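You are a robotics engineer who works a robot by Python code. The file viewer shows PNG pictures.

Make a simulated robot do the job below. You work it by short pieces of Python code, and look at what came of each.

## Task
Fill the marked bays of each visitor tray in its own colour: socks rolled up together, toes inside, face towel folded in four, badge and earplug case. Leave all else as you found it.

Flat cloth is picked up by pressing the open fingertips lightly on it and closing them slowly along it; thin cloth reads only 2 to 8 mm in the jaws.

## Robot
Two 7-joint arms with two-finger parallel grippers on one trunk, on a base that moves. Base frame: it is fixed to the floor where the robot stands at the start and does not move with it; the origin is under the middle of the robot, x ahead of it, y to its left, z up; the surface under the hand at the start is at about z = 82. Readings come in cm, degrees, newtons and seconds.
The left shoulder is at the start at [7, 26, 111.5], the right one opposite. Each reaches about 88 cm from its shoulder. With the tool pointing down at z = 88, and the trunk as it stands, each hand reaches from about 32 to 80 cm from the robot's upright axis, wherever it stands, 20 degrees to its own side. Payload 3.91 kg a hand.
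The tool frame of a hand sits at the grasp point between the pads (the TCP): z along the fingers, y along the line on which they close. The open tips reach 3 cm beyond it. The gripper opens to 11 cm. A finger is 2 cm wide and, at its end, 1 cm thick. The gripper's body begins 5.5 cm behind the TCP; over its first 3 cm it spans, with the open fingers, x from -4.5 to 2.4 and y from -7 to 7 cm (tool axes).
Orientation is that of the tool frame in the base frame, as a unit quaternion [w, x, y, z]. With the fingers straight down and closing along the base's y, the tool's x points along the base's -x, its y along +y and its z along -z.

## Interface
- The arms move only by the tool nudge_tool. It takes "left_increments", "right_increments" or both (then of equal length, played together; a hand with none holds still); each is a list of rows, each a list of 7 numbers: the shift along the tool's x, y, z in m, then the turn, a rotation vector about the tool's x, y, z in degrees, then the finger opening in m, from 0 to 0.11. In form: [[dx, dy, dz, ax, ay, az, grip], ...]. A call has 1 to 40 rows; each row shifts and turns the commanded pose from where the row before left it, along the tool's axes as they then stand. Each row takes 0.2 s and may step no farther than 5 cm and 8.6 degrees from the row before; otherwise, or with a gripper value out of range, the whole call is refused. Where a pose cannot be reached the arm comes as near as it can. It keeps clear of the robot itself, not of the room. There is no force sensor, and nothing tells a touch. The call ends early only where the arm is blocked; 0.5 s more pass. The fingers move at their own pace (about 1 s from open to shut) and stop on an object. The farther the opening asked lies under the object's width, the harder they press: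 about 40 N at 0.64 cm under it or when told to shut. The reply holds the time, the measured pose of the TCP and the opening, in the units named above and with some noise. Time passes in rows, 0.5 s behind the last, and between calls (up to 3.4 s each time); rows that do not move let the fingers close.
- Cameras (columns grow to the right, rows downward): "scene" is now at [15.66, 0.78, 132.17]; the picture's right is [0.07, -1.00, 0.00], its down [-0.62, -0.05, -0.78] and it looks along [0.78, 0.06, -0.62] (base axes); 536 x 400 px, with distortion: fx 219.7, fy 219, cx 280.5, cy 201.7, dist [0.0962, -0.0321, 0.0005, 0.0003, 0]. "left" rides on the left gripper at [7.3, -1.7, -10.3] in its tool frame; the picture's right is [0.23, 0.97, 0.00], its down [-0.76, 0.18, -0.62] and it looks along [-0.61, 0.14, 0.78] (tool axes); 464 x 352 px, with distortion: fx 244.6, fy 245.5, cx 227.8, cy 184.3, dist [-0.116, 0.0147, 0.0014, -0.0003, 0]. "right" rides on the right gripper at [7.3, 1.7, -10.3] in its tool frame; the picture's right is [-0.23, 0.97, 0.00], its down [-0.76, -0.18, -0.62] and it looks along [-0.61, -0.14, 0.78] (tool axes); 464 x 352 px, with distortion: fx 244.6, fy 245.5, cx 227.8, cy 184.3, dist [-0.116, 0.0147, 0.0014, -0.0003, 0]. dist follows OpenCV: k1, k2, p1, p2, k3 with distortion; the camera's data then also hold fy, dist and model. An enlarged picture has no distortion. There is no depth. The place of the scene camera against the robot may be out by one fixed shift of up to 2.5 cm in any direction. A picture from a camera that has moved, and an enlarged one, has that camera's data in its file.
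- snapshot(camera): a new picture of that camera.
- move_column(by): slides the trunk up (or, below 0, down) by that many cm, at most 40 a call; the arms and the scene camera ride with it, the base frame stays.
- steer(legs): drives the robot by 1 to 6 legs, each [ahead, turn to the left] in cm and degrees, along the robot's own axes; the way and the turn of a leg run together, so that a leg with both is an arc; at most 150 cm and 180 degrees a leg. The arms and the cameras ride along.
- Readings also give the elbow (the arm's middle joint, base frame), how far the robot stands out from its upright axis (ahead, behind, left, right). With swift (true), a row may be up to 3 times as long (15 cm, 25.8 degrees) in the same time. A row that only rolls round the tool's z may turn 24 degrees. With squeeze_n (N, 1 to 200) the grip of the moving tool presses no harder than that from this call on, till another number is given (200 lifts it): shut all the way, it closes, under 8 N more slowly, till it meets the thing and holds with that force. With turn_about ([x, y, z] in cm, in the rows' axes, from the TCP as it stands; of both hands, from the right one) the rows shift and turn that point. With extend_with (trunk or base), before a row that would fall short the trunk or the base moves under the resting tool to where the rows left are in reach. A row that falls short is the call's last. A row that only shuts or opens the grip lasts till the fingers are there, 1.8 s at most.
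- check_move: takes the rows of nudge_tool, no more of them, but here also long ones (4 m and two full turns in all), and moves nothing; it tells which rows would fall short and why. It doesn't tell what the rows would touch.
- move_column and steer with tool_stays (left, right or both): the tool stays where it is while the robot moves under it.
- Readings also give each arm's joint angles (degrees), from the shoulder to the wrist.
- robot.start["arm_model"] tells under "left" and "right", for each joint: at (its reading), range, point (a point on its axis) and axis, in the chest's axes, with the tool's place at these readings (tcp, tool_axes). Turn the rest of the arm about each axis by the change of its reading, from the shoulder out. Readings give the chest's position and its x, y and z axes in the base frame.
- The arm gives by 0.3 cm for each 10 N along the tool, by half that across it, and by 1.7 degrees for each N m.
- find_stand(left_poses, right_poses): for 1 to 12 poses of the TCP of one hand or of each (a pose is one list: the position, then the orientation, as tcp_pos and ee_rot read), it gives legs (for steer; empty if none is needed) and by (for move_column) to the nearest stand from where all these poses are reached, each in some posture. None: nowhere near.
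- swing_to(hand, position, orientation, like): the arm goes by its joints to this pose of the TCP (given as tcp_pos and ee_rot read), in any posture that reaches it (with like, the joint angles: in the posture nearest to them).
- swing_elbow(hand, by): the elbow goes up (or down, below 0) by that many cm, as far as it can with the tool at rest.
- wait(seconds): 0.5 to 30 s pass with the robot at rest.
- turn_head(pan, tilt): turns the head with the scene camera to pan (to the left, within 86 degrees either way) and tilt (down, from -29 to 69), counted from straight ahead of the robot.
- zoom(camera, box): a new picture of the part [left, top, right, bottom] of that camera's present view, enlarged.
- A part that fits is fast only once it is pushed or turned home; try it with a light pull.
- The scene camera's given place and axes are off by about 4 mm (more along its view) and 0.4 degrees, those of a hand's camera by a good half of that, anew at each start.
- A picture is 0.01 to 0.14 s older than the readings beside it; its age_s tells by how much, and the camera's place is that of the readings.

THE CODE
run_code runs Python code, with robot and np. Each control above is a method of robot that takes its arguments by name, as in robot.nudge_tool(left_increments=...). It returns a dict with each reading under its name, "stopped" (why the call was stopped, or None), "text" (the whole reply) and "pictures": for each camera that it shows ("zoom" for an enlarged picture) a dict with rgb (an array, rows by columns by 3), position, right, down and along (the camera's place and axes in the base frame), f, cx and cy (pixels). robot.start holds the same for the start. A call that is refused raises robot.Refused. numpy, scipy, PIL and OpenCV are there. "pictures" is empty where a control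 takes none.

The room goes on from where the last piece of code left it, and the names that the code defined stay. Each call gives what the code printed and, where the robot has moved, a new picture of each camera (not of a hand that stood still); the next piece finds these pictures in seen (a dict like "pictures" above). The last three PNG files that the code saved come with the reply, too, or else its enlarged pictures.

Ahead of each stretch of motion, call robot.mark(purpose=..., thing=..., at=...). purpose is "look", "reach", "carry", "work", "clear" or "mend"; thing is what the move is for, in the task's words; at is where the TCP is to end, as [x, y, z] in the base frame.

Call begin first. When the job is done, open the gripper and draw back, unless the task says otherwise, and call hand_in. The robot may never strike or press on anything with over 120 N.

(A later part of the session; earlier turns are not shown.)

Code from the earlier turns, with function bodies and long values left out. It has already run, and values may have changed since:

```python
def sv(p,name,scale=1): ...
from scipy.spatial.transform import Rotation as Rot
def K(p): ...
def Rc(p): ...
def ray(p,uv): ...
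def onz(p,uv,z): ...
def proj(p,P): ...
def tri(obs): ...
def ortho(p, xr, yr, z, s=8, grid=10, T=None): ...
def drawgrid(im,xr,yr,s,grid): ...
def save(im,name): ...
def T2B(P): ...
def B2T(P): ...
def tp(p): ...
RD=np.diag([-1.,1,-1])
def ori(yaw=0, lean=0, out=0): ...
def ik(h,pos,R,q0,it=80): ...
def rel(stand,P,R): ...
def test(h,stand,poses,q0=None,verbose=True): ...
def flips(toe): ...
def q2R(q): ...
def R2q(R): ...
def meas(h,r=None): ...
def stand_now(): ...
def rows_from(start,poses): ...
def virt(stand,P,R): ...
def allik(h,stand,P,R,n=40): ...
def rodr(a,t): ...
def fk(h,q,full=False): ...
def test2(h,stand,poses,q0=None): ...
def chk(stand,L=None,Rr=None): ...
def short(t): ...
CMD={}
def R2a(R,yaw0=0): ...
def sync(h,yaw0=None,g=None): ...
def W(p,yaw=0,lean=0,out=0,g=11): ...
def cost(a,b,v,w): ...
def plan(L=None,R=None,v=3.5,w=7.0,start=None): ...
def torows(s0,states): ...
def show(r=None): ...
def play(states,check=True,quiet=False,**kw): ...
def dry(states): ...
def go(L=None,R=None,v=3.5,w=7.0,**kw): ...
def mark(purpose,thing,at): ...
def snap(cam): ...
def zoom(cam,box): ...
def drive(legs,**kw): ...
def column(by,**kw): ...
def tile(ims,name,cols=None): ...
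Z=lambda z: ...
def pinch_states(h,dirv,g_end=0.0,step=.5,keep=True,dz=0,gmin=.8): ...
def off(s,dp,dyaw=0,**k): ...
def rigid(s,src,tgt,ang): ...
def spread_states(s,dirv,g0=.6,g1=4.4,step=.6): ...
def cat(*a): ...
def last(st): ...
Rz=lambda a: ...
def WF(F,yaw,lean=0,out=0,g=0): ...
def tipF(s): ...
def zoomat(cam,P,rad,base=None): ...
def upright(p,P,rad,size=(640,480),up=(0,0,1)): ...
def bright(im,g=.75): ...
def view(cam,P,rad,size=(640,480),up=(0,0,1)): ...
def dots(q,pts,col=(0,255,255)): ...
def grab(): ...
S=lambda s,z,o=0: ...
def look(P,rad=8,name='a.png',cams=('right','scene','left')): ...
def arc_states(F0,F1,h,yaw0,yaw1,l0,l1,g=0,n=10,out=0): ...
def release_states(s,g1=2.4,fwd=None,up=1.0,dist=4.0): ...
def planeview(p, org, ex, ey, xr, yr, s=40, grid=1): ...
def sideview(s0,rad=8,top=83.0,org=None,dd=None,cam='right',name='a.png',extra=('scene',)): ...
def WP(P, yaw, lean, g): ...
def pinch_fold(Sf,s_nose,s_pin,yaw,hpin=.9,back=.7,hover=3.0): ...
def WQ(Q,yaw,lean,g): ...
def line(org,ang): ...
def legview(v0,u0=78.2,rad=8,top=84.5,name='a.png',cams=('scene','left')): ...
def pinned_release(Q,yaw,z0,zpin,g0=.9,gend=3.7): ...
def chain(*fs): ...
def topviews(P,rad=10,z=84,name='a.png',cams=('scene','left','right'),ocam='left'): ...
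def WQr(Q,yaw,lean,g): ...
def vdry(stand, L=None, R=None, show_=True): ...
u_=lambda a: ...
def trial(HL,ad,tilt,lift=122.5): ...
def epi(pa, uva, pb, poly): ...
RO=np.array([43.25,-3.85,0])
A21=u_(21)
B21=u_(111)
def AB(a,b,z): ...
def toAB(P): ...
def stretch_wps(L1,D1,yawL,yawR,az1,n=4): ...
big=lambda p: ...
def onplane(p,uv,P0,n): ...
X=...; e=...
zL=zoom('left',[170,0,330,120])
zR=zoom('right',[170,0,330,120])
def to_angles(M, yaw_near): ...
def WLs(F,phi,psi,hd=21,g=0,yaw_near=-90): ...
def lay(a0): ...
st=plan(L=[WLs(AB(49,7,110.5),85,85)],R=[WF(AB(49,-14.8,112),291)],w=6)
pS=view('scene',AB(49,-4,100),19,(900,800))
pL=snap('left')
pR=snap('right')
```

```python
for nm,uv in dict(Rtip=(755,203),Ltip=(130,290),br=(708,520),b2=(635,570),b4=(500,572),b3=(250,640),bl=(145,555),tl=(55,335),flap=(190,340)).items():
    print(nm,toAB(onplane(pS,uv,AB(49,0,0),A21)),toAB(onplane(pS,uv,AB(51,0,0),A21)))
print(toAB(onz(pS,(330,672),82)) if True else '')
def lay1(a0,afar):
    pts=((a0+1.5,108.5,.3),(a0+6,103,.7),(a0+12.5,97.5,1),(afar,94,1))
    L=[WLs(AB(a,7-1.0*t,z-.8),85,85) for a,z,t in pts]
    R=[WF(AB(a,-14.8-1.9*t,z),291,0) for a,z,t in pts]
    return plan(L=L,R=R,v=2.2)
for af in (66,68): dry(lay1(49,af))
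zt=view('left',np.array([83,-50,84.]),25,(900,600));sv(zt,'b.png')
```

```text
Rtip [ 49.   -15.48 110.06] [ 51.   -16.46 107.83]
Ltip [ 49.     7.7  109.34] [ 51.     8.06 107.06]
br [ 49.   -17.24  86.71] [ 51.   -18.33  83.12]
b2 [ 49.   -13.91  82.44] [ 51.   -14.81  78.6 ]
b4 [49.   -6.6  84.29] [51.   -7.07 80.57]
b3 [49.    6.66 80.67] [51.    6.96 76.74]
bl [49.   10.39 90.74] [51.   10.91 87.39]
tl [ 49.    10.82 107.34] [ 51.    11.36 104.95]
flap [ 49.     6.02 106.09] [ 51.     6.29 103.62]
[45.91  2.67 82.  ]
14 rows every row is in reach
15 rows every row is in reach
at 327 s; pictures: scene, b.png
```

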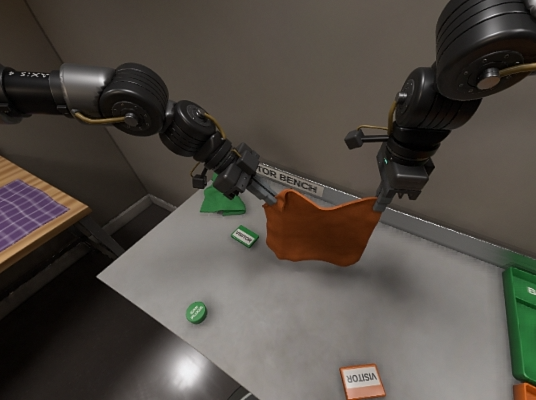

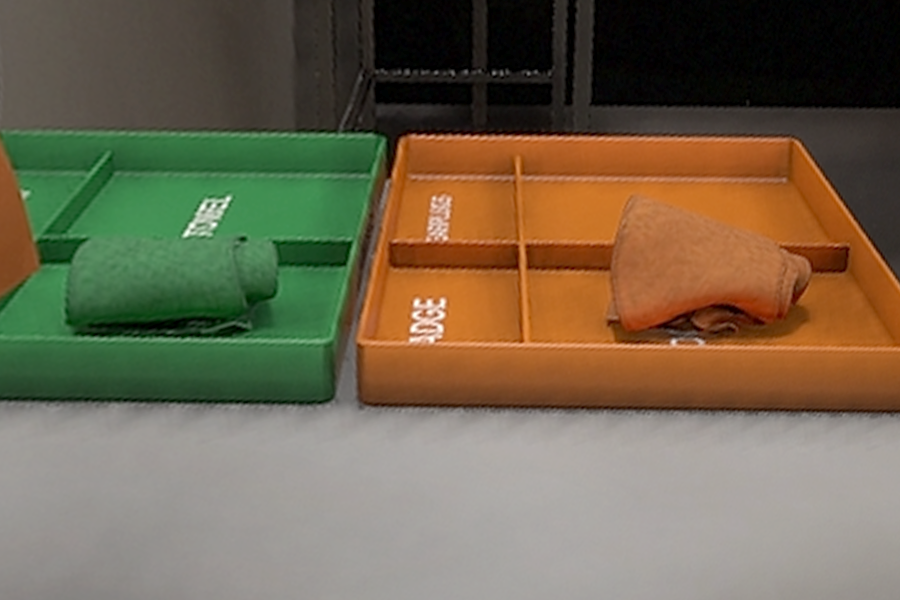

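```python
st=lay1(49,66)
mark('work','orange face towel',st['right'][-1][:3])
play(st)
def orthoAB(p,ar,br,z,s=24,grid=2):
    return ortho(p,ar,br,z,s,grid,T=lambda P:RO+P[:,:1]*A21+P[:,1:2]*B21+P[:,2:3]*np.array([0,0,1.]))
pS=view('scene',AB(56,-5,86),21,(1000,850));pL=snap('left');pR=snap('right')
tile([pS['rgb'],orthoAB(pS,(40,70),(-24,16),82.5)],'a.png');tile([big(pL),big(pR)],'b.png',2)
```

```text
left pos [102.18  27.57  95.64] ang [-72.8   2.   44.7] open 0.44 | err [0.15 0.16 0.31] q [84.3, 16.2, -115.9, 54.7, -26.7, 41.5, 55.0]
right pos [110.88   4.31  97.11] ang [290.8  -0.1   0.1] open 0.27 | err [0.03 0.1  0.11] q [96.4, 4.9, -128.9, 54.6, -60.7, 26.6, -125.1]
stand [43.2, -3.84, 21.1, 129.57] t 330.7
at 331 s; pictures: scene, right, left, a.png, b.png
```

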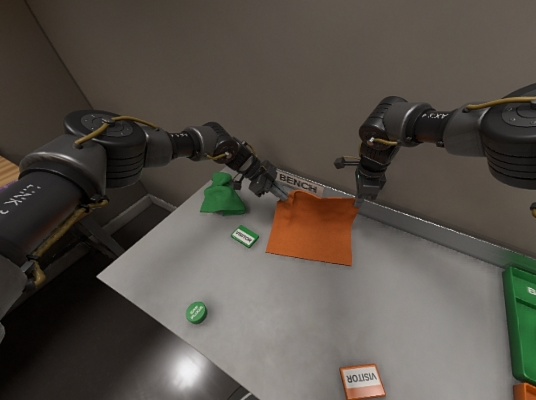

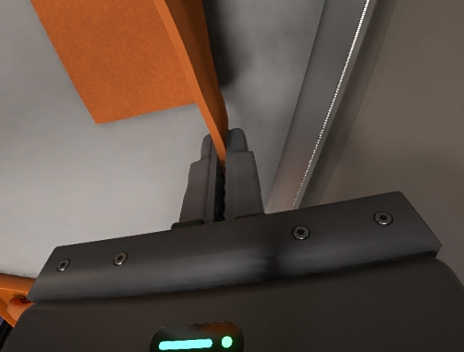

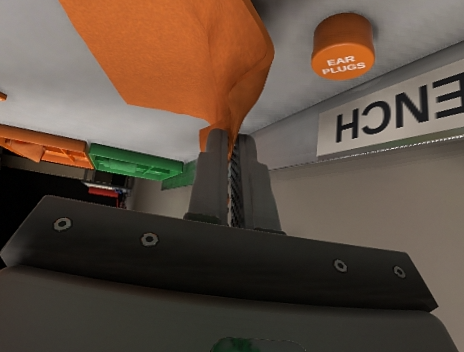

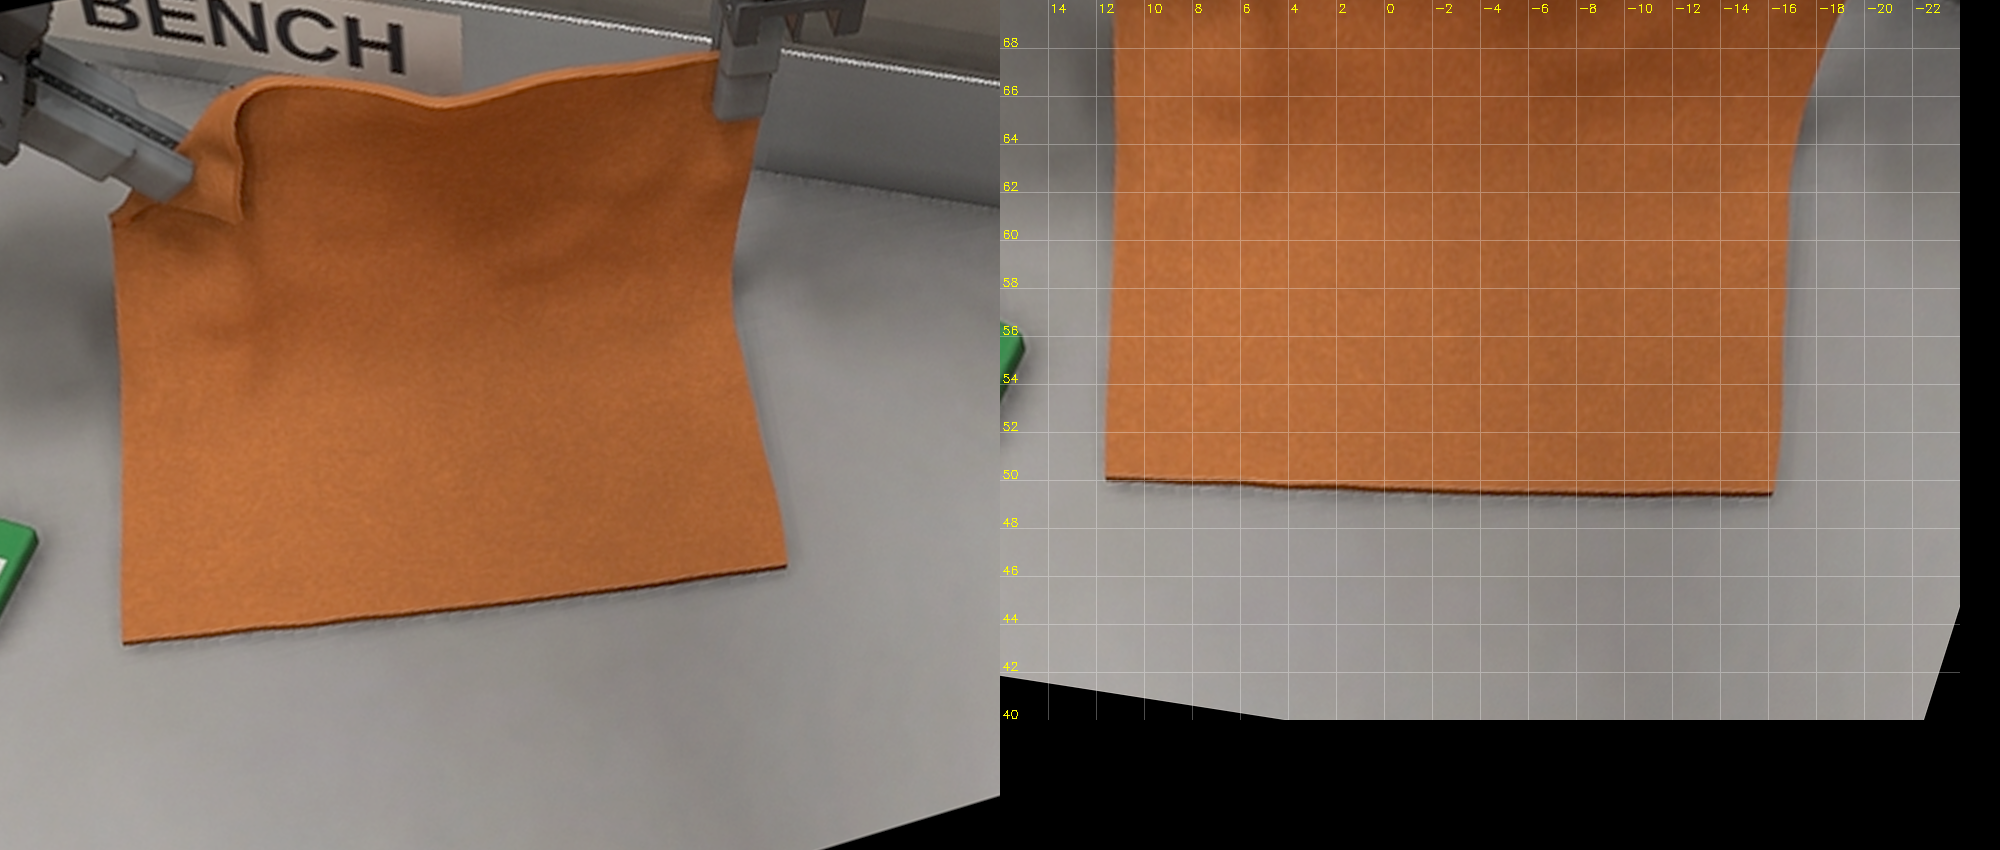

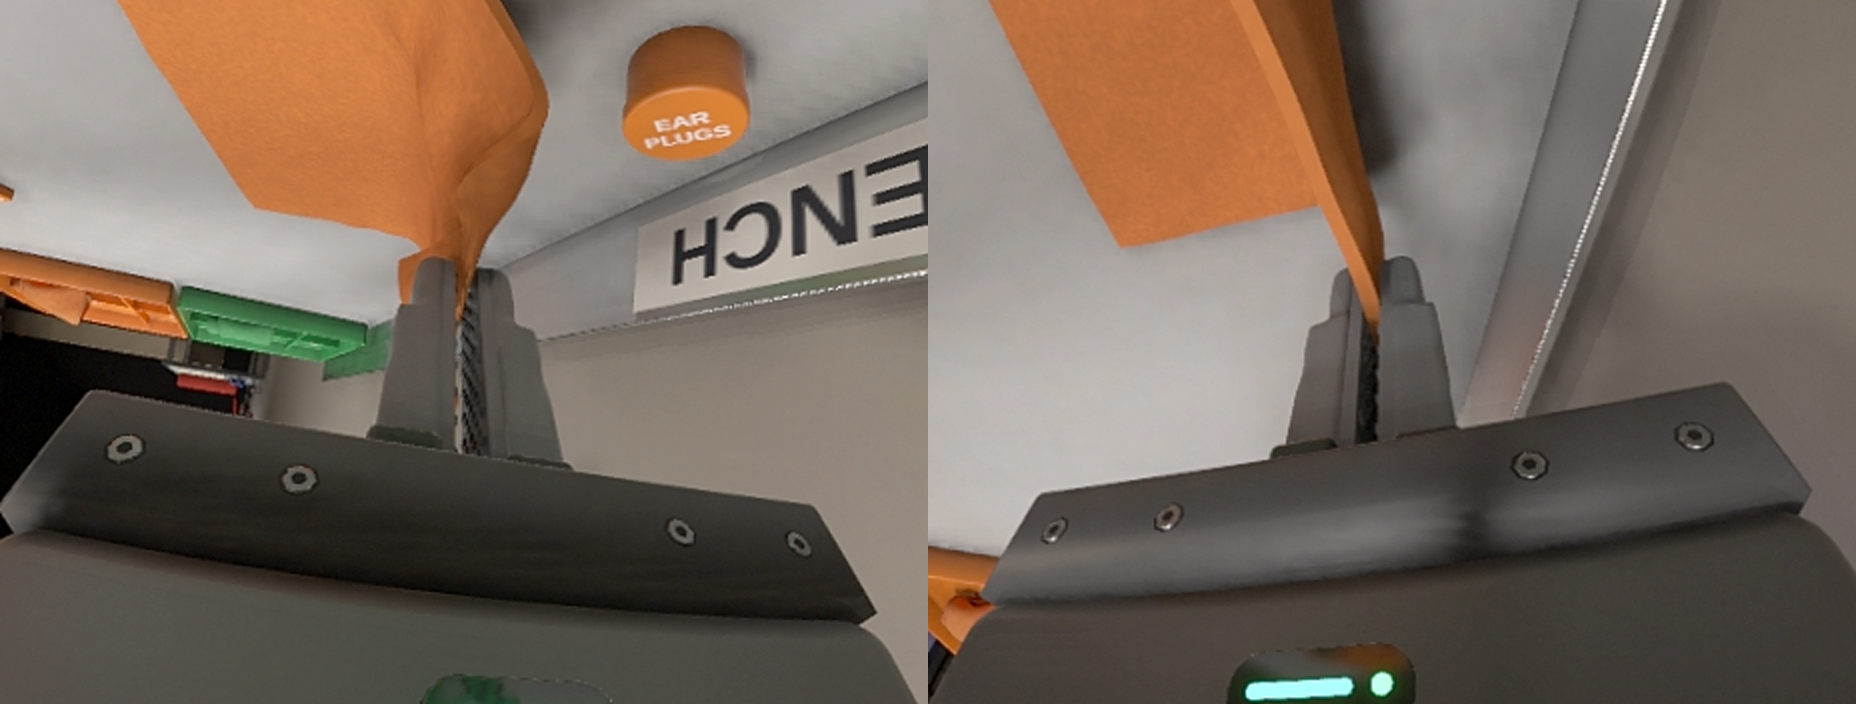

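```python
print(toAB(onz(pR,(97,123.5),82.5)),toAB(onz(pL,(127,104),82.5)))
print(toAB(onz(pR,(30,0),82.5)),toAB(onz(pL,(60,0),82.5)),toAB(onz(pR,(194,103),82.5)))
print(toAB(onz(pS,(787,566),82.5)),toAB(onz(pS,(123,641),82.5)))
# flap tip and ridge end, from scene + left cameras
zs=view('scene',tipF(CMD['left']),7,(800,600));zr=view('scene',tipF(CMD['right']),7,(800,600))
tile([zs['rgb'],zr['rgb']],'a.png')
for nm,uv in dict(Ltip=(185,190),tl=(112,215),flap=(240,220),top=(262,80),Rtip=(740,118),Rtop=(715,55),Redge=(757,120)).items():
    print(nm,toAB(onplane(pS,uv,AB(65,0,0),A21)))
```

```text
[ 50.82 -16.83  82.5 ] [ 50.72 -16.85  82.5 ]
[50.66 -3.91 82.5 ] [51.12  3.82 82.5 ] [ 62.22 -17.4   82.5 ]
[ 49.4  -16.21  82.5 ] [50.15 11.56 82.5 ]
Ltip [65.    6.7  92.75]
tl [65.    9.85 91.75]
flap [65.    4.71 90.5 ]
top [65.    2.9  98.46]
Rtip [ 65.   -16.59  93.22]
Rtop [ 65.   -15.13  97.07]
Redge [ 65.   -17.36  92.98]
at 331 s; pictures: a.png
```

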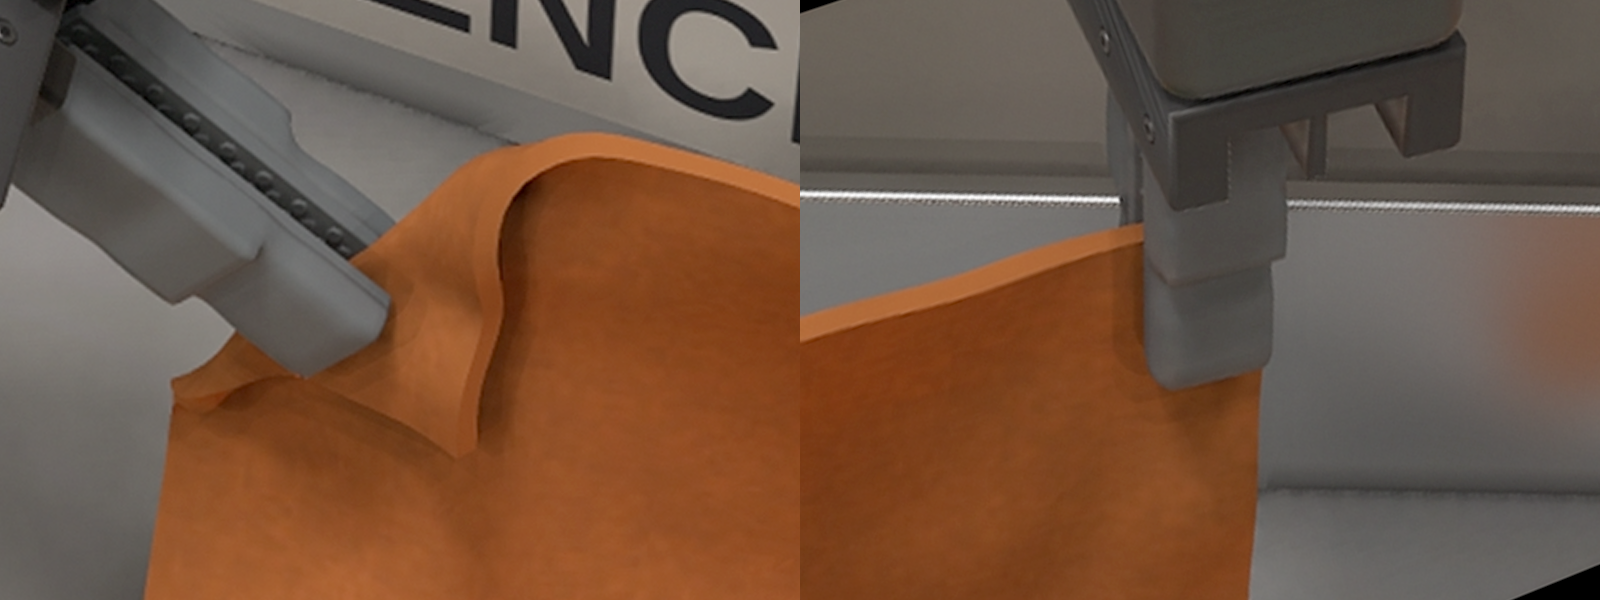

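```python
L=[WLs(AB(63,6.7,91.8),60,55),WLs(AB(59.3,7.3,89.5),30,15),WLs(AB(56.6,7.7,87.2),5,-22)]
R=[WF(AB(62.5,-16.3,93),291,14),WF(AB(57.8,-16.0,90.6),291,30),WF(AB(54.4,-15.85,87),291,45)]
st=plan(L=L,R=R,v=2.2,w=7.5)
dry(chain(lambda:st,lambda:plan(L=[WLs(AB(56.7,7.7,83),0,0)],R=[WF(AB(53.6,-15.85,83.5),291,50)]),lambda:plan(L=[WLs(AB(56.7,7.7,89),0,0)],R=[WF(AB(48.5,-15.85,85),291,50)])))
print(len(st['left']))
```

```text
23 rows left hand would fall short: row 11, 12 (row 11: joint 3 at its end; short by 0.8 cm and 7.0 degrees; another posture of the arm reaches the last pose)
13
at 331 s; pictures: scene
```

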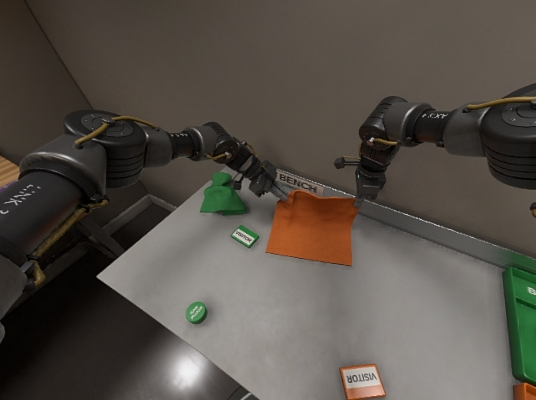

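```python
for ps in (-12,-6,0):
    L=[WLs(AB(63,6.7,91.8),60,55),WLs(AB(59.3,7.3,89.5),30,20),WLs(AB(56.6,7.7,87.2),5,ps)]
    st=plan(L=L,R=R,v=2.2,w=7.5)
    dry(chain(lambda:st,lambda:plan(L=[WLs(AB(56.7,7.7,82.2),0,0)],R=[WF(AB(53.6,-15.85,83.5),291,50)]),lambda:plan(L=[WLs(AB(56.7,7.7,89),0,0)],R=[WF(AB(48.5,-15.85,85),291,50)])))
for zc in (129.5,120,111.5):
    vdry((43.2,-3.85,21.1,zc),L=[WLs(AB(63,6.7,91.8),60,55),WLs(AB(59.3,7.3,89.5),30,15),WLs(AB(56.6,7.7,87.2),5,-22),WLs(AB(56.7,7.7,82.2),0,0)],R=R+[WF(AB(53.6,-15.85,83.5),291,50),WF(AB(48.5,-15.85,85),291,50)])
```

```text
21 rows every row is in reach
19 rows every row is in reach
19 rows every row is in reach
(43.2, -3.85, 21.1, 129.5) left hand would fall short: row 3 (row 3: joint 3 at its end; short by 2.7 cm and 19.0 degrees; another posture of the arm reaches the last pose)
(43.2, -3.85, 21.1, 120) left hand would fall short: row 3 (row 3: joint 3 at its end; short by 1.6 cm and 12.0 degrees; another posture of the arm reaches the last pose)
right hand would fall short: row 5 (row 5: joint 3, 5 at its end; short by 3.5 cm and 0.0 degrees; the last pose is in reach with the trunk moved by -5.0 cm)
(43.2, -3.85, 21.1, 111.5) left hand would fall short: row 3 (row 3: joint 3 at its end; short by 1.9 cm and 14.0 degrees; another posture of the arm reaches the last pose)
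right hand would fall short: row 5 (row 5: joint 3, 4, 5 at its end; short by 1.1 cm and 1.0 degrees; another posture of the arm reaches the last pose)
at 331 s; pictures: scene
```

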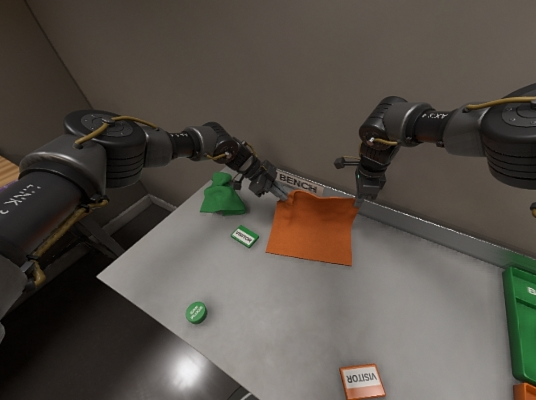

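```python
L=[WLs(AB(63,6.7,91.8),60,55),WLs(AB(59.3,7.3,89.5),30,20),WLs(AB(56.6,7.7,87.2),5,-11)]
st=plan(L=L,R=R,v=2.2,w=7.5)
mark('work','orange face towel',st['right'][-1][:3])
play(st)
pS=view('scene',AB(56,-3,84),19,(1000,750));pL=snap('left');pR=snap('right')
zs=view('scene',tipF(CMD['left'])-Z(2),8,(800,600));zr=view('scene',tipF(CMD['right'])-Z(2),8,(800,600))
tile([pS['rgb'],orthoAB(pS,(42,72),(-24,16),82.5),zs['rgb'],zr['rgb']],'a.png',2);tile([big(pL),big(pR)],'b.png',2)
```

```text
left pos [94.23 23.57 90.28] ang [-114.7  -14.5    3.3] open 0.44 | err [0.14 0.09 0.18] q [88.7, -13.9, -138.7, 45.4, -65.4, 38.8, 16.9]
right pos [97.52 -0.04 89.  ] ang [291.1  44.9  -0.4] open 0.27 | err [-0.22 -0.13 -0.12] q [81.8, 18.7, -124.4, 113.0, -58.2, -65.8, -89.2]
stand [43.34, -3.92, 21.1, 129.35] t 334.0
at 334 s; pictures: scene, right, left, a.png, b.png
```

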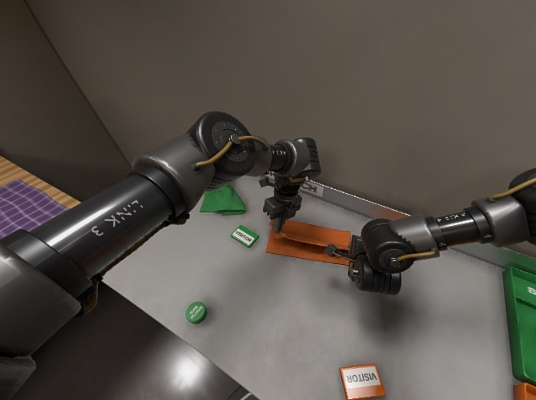

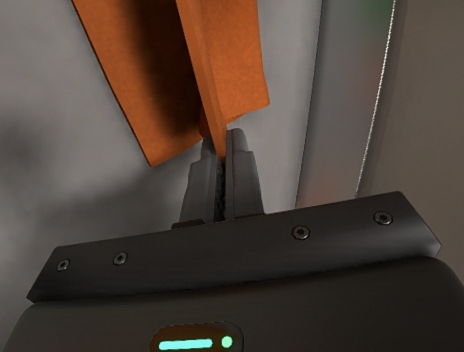

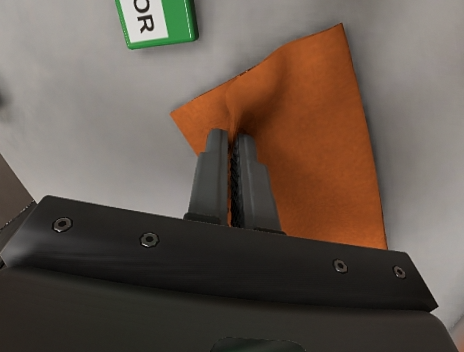

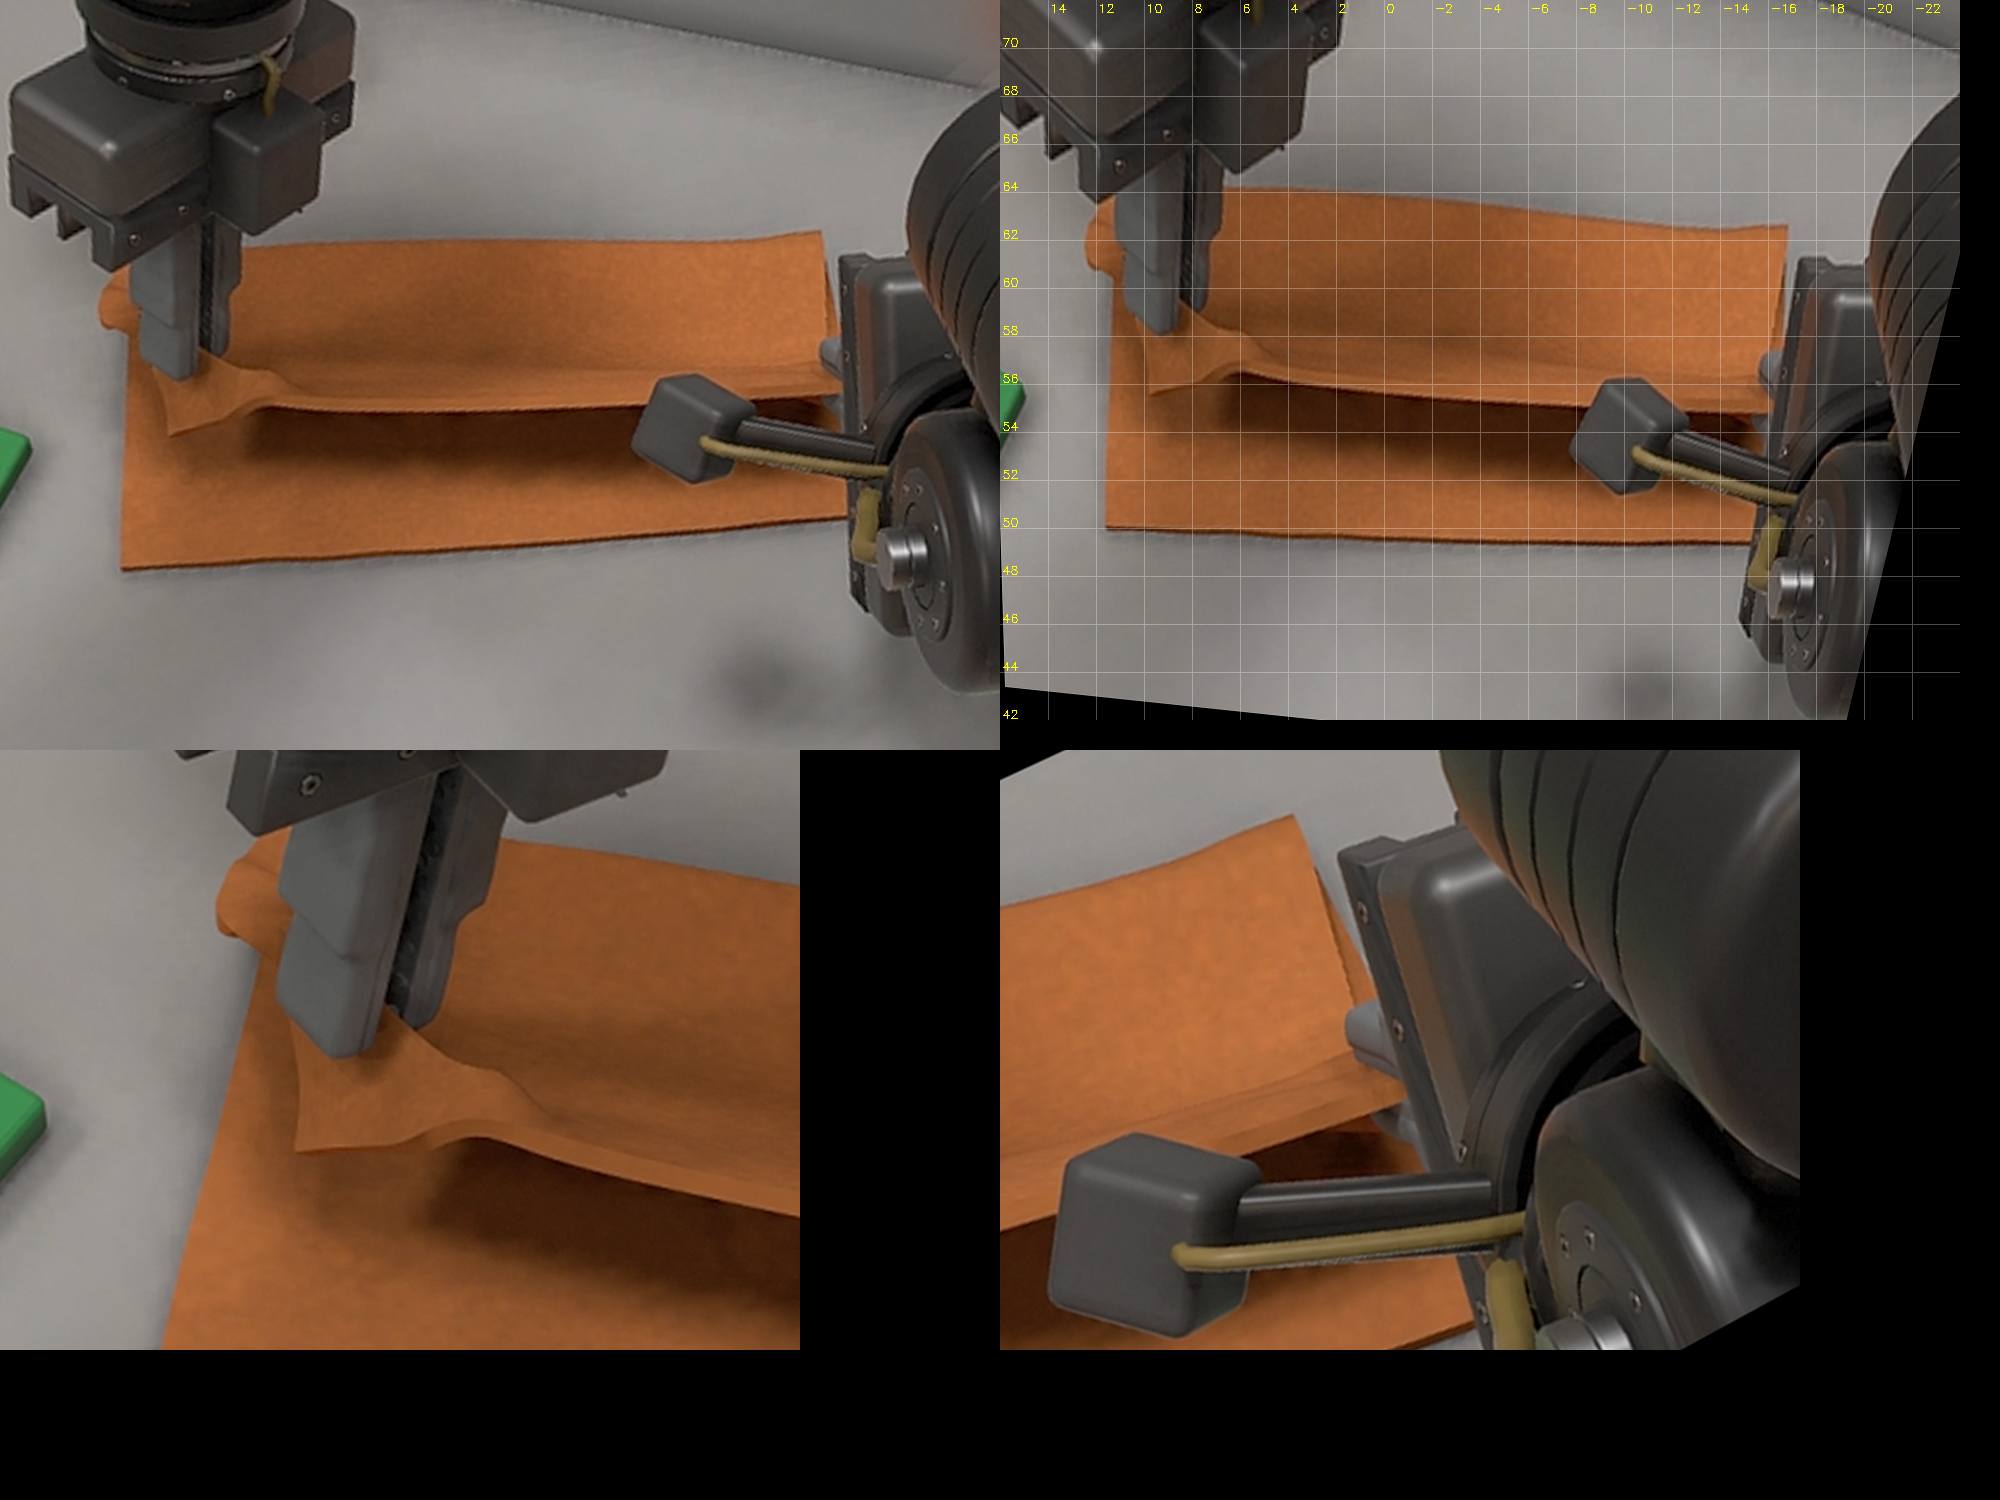

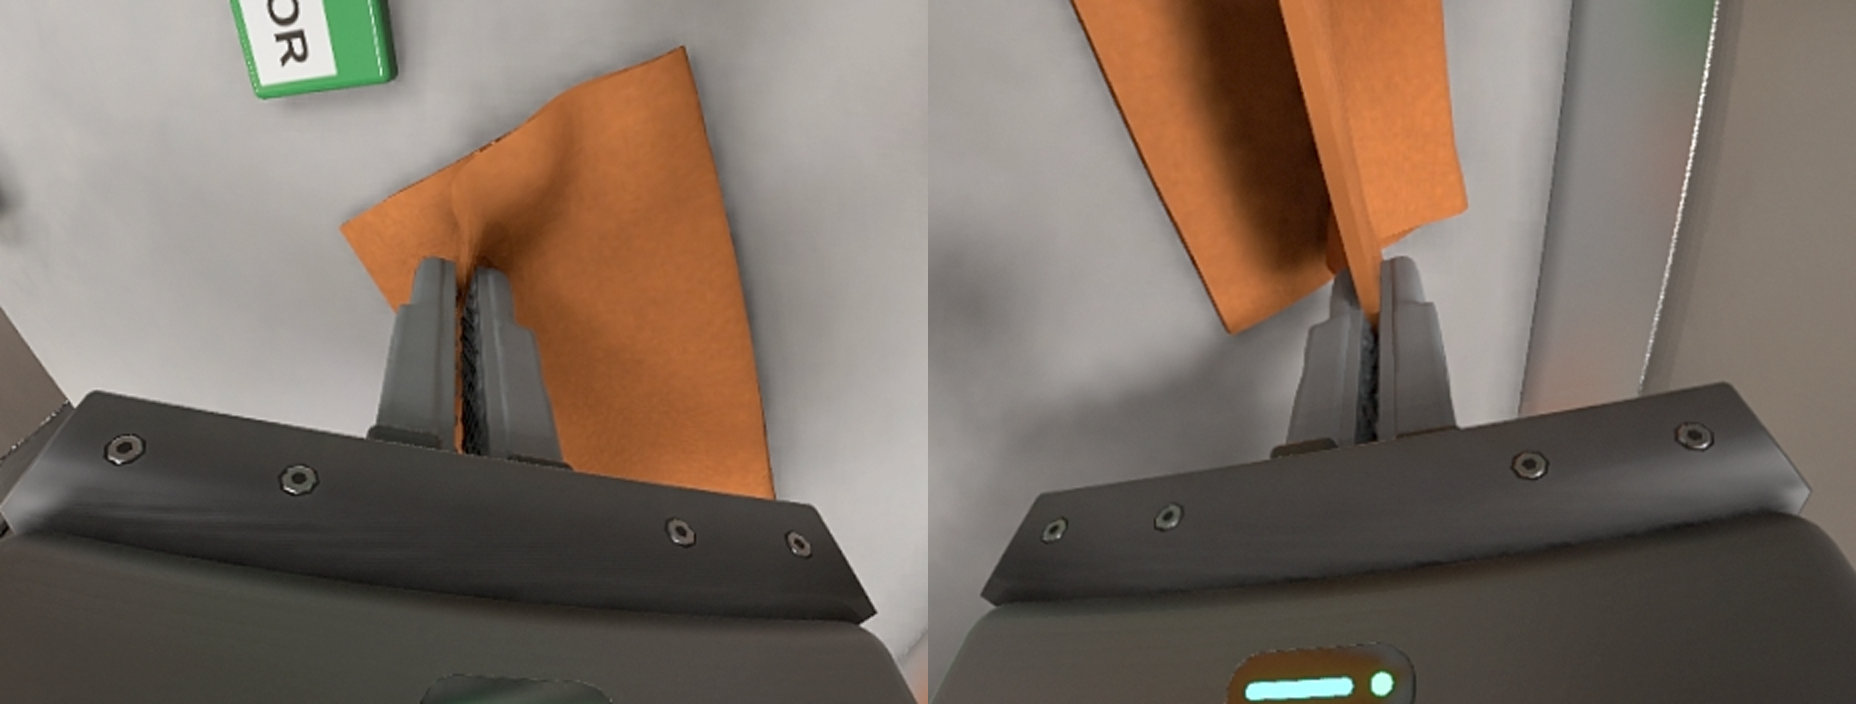

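```python
s1=plan(L=[WLs(AB(56.4,7.8,84.3),0,-4),WLs(AB(56.4,7.8,82.3),0,0)],R=[WF(AB(53.8,-15.85,84.6),291,49),WF(AB(53.7,-15.85,83.55),291,50)],v=1.2)
sl=s1['left'][-1];sr=s1['right'][-1]
spr=spread_states(sl,u_(156),.6,3.6,.5)
yv=ori(291,50,0)[:,1]
ro=[off(sr,yv*(g-.3)/2,g=g) for g in (.9,1.5,2.1)]
ro+= [off(ro[-1],-A21*d+Z(z)) for d,z in ((.8,.05),(2.0,.15),(3.4,.4))]
s2={'left':spr,'right':np.array(ro)}
print(len(spr),len(ro))
st=cat(s1,s2);dry(st)
mark('work','orange face towel',sl[:3])
play(st)
pS=view('scene',AB(56,-3,84),19,(1000,750));pL=snap('left');pR=snap('right')
zs=view('scene',tipF(CMD['left']),8,(800,600));zr=view('scene',AB(54,-14,83),8,(800,600))
tile([pS['rgb'],orthoAB(pS,(42,72),(-24,16),82.5),zs['rgb'],zr['rgb']],'a.png',2);tile([big(pL),big(pR)],'b.png',2)
```

```text
6 6
13 rows every row is in reach
left pos [91.99 24.21 85.67] ang [-114.4    0.3   -0.6] open 3.58 | err [ 0.25 -0.04  0.37] q [85.5, 2.8, -123.5, 72.0, -56.4, 4.8, 26.5]
right pos [94.23 -1.3  86.43] ang [291.   50.1   0.1] open 2.11 | err [-0.06 -0.06 -0.14] q [67.6, 22.6, -114.6, 113.7, -63.9, -82.0, -93.4]
stand [43.26, -3.83, 21.1, 129.58] t 337.1
at 337 s; pictures: scene, right, left, a.png, b.png
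```

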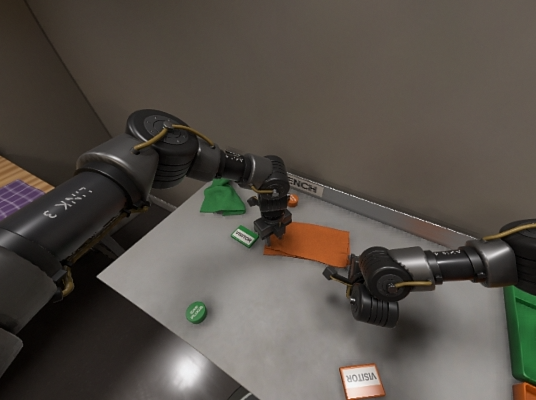

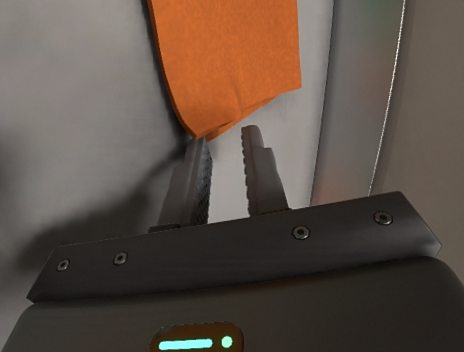

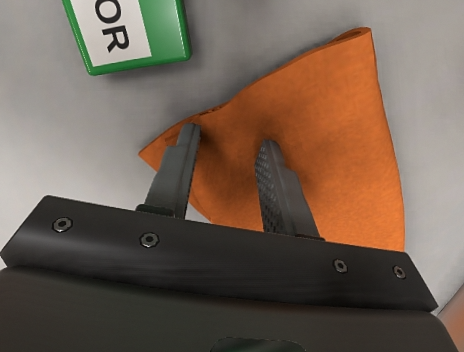

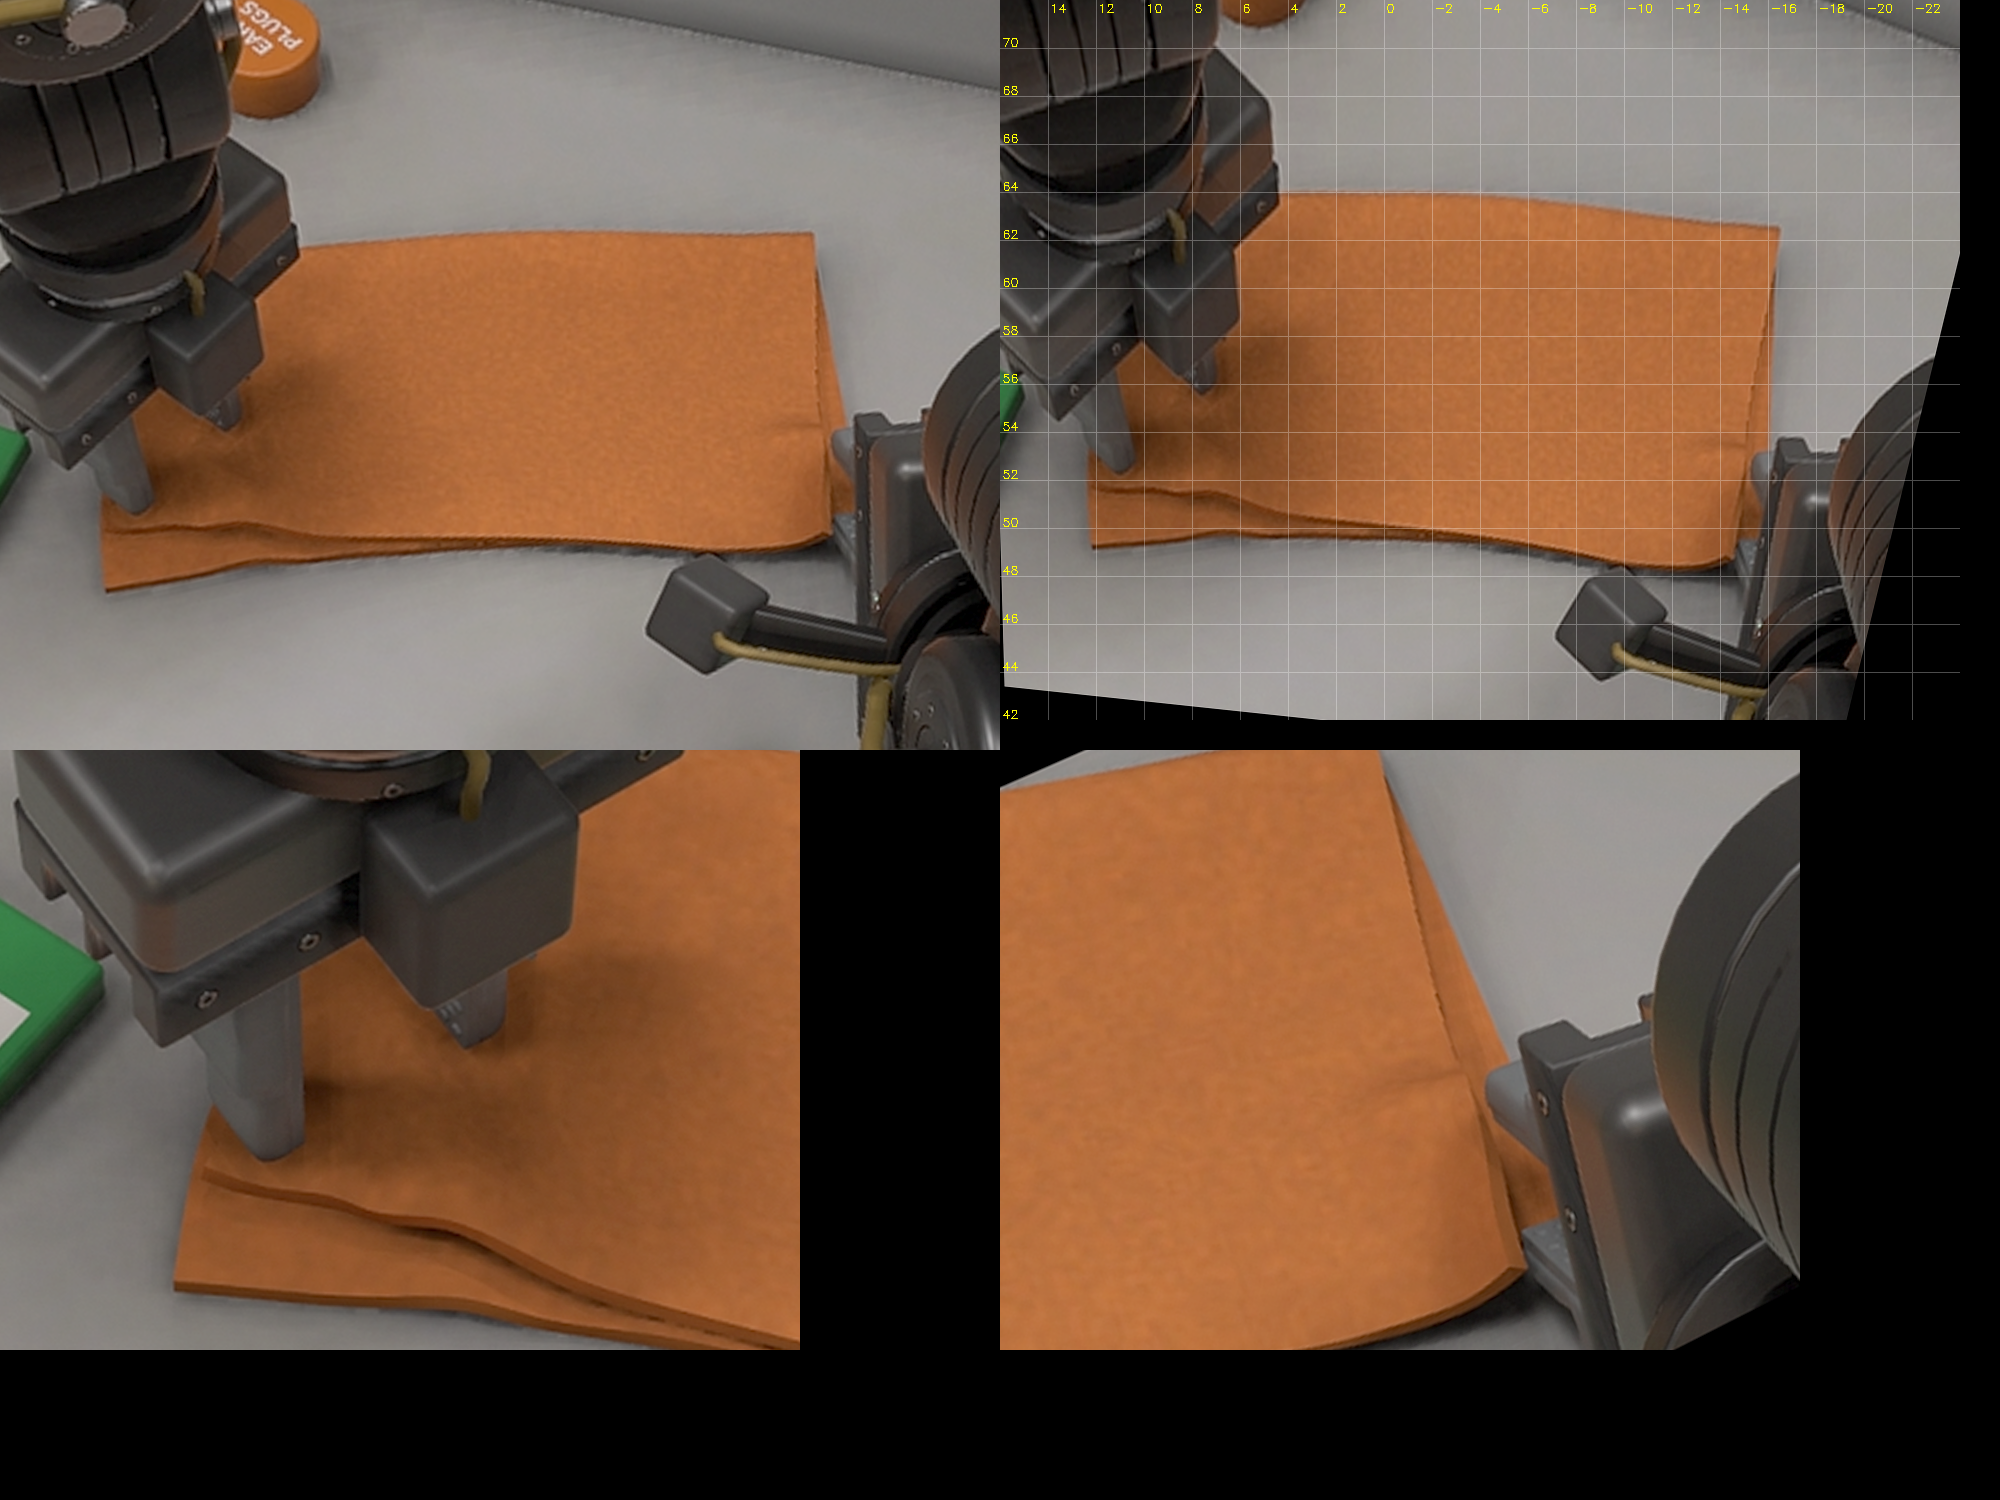

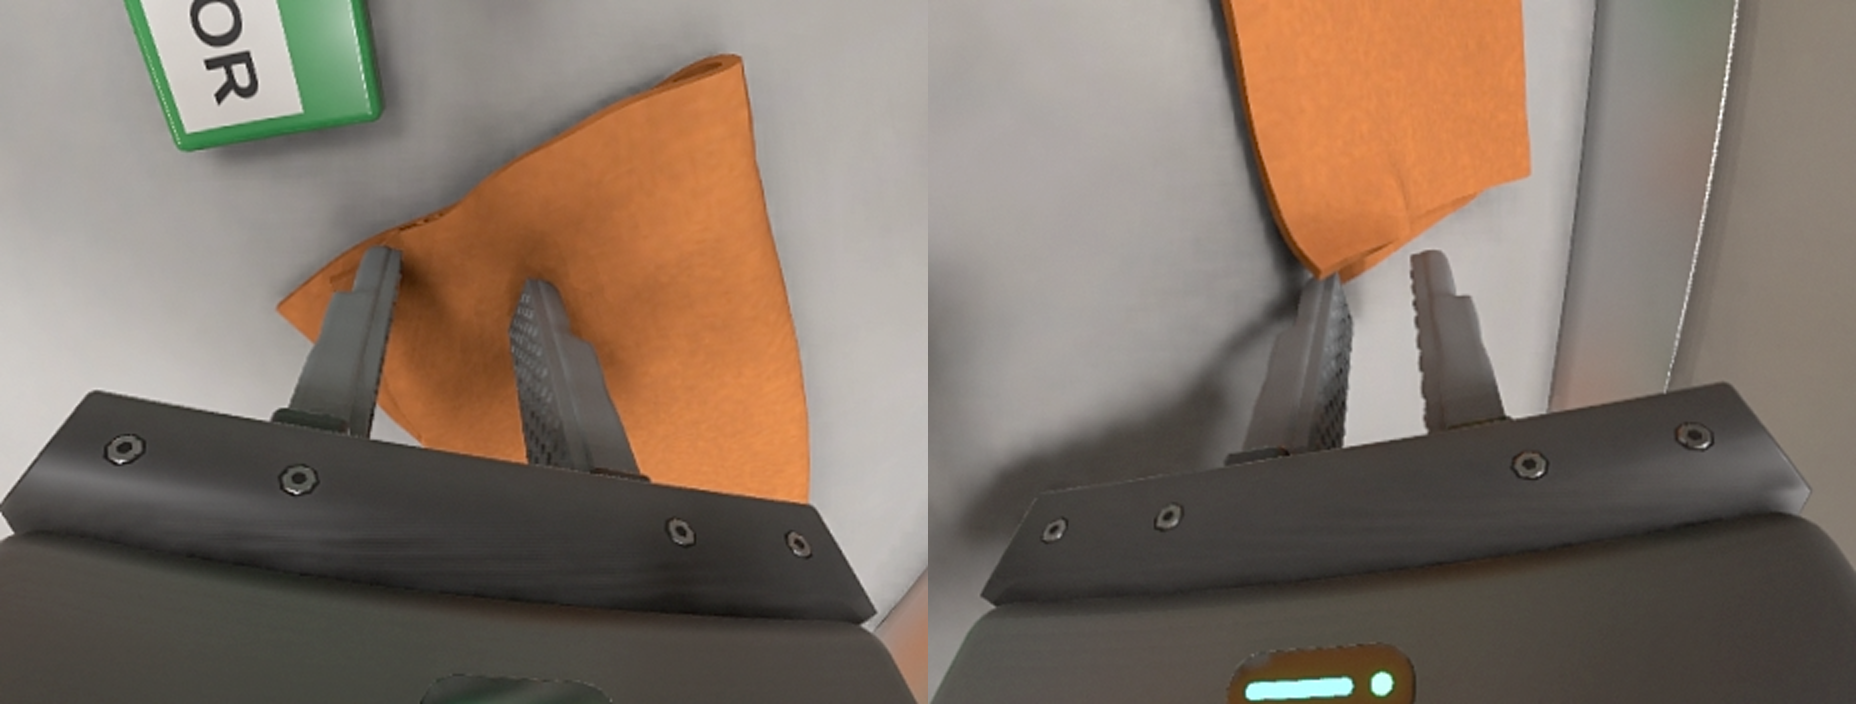

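```python
sl=CMD['left'];sr=CMD['right']
L=[off(sl,Z(1.2)),off(sl,Z(5),g=4),W(AB(51,17,97),-108,0,0,4.2),W(AB(48,24,101),-103,0,0,4.2)]
R=[off(sr,-A21*1.3+Z(.5)),WF(AB(49,-14.5,88),280,38,0,3),W(AB(53,-7,94),232,12,0,5),W(AB(57.6,-2.7,93),198.5,0,0,6.5)]
st=plan(L=L,R=R,v=3.2,w=7.5);dry(st)
mark('reach','orange face towel',R[-1][:3])
play(st)
pS=view('scene',AB(57,-3,83),19,(1000,750));pL=snap('left');pR=snap('right')
tile([orthoAB(pS,(44,70),(-22,16),83),orthoAB(pR,(44,70),(-22,16),83)],'a.png',2)
```

```text
18 rows right hand would fall short: row 5, 6, 7, 8, 9, 10, 11, 12, 13 (row 5: joint 5, 7 at its end; short by 1.0 cm and 5.0 degrees; another posture of the arm reaches the last pose)
CHECK FAILED 0 right hand would fall short: row 5, 6, 7, 8, 9, 10, 11, 12, 13 (row 5: joint 5, 7 at its end; short by 1.0 cm and 5.0 degrees; another posture of the arm reaches the last pose)
Traceback (most recent call last):
  File "code123", line 6, in <module>
    play(st)
    ~~~~^^^^
  File "code13", line 55, in play
    print('CHECK FAILED',i,short(c['text']));raise RuntimeError('unreachable')
                                             ^^^^^^^^^^^^^^^^^^^^^^^^^^^^^^^^^
RuntimeError: unreachable
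at 337 s; pictures: scene
```

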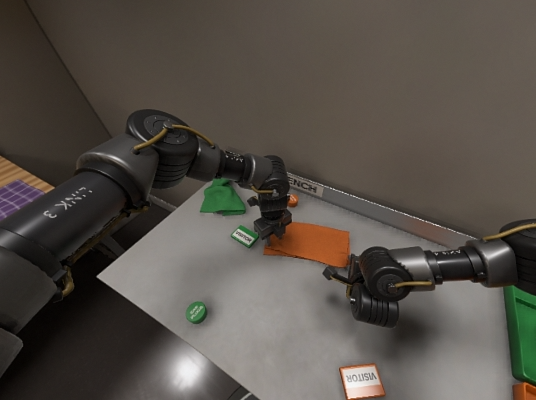

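```python
am=robot.start['arm_model']['right']
print(am if not isinstance(am,dict) else {k:v for k,v in am.items()})
for R in ([off(sr,-A21*1.3+Z(.5)),WF(AB(50,-14.5,89),291,30,0,3),W(AB(53,-9,95),270,5,0,5),W(AB(57.6,-2.7,93),198.5,0,0,6.5)],
          [off(sr,-A21*1.3+Z(.5)),WF(AB(50,-14.5,89),291,30,0,3),W(AB(53,-9,95),300,5,0,5),W(AB(57.6,-2.7,93),378.5,0,0,6.5)]):
    dry(plan(L=L,R=R,v=3.2,w=7.5))
```

```text
{'at': [128.09, 22.13, -120.31, 79.5, -83.65, 36.72, 139.92], 'range': [[-66.0, 170.0], [-23.0, 147.0], [-147.0, 147.0], [2.0, 144.0], [-84.0, 84.0], [-115.0, 115.0], [-172.0, 172.0]], 'point': [[6.98, -18.78, 0.01], [6.98, -26.02, 0.01], [15.25, -30.29, 6.5], [36.32, -37.79, 21.03], [54.25, -22.73, 20.82], [57.8, -25.72, 14.61], [57.79, -25.72, 9.11]], 'axis': [[0.0, -1.0, 0.0], [0.6171, 0.0, -0.7869], [0.7289, -0.3767, 0.5716], [-0.3832, 0.4675, 0.7966], [0.6133, -0.5162, 0.5979], [0.6441, 0.765, -0.0002], [-0.0002, -0.0002, -1.0]], 'slides': [False, False, False, False, False, False, False], 'tcp': [57.79, -25.72, -4.39], 'tool_axes': [[-1.0, 0.0002, 0.0002], [0.0002, 1.0, -0.0002], [-0.0002, -0.0002, -1.0]]}
22 rows right hand would fall short: row 4, 5, 6, 7, 8, 9, 10 (row 4: joint 7 at its end; short by 1.4 cm and 7.0 degrees; another posture of the arm reaches the last pose)
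23 rows right hand would fall short: row 4, 5, 6, 7, 8, 9, 10, 11, 12, 13, 14, 15, 16, 17, 18, 19, 20, 21, 22 (row 4: the arm can't take that pose from this posture; short by 1.2 cm and 6.0 degrees; another posture of the arm reaches the last pose)
at 337 s; pictures: scene
```

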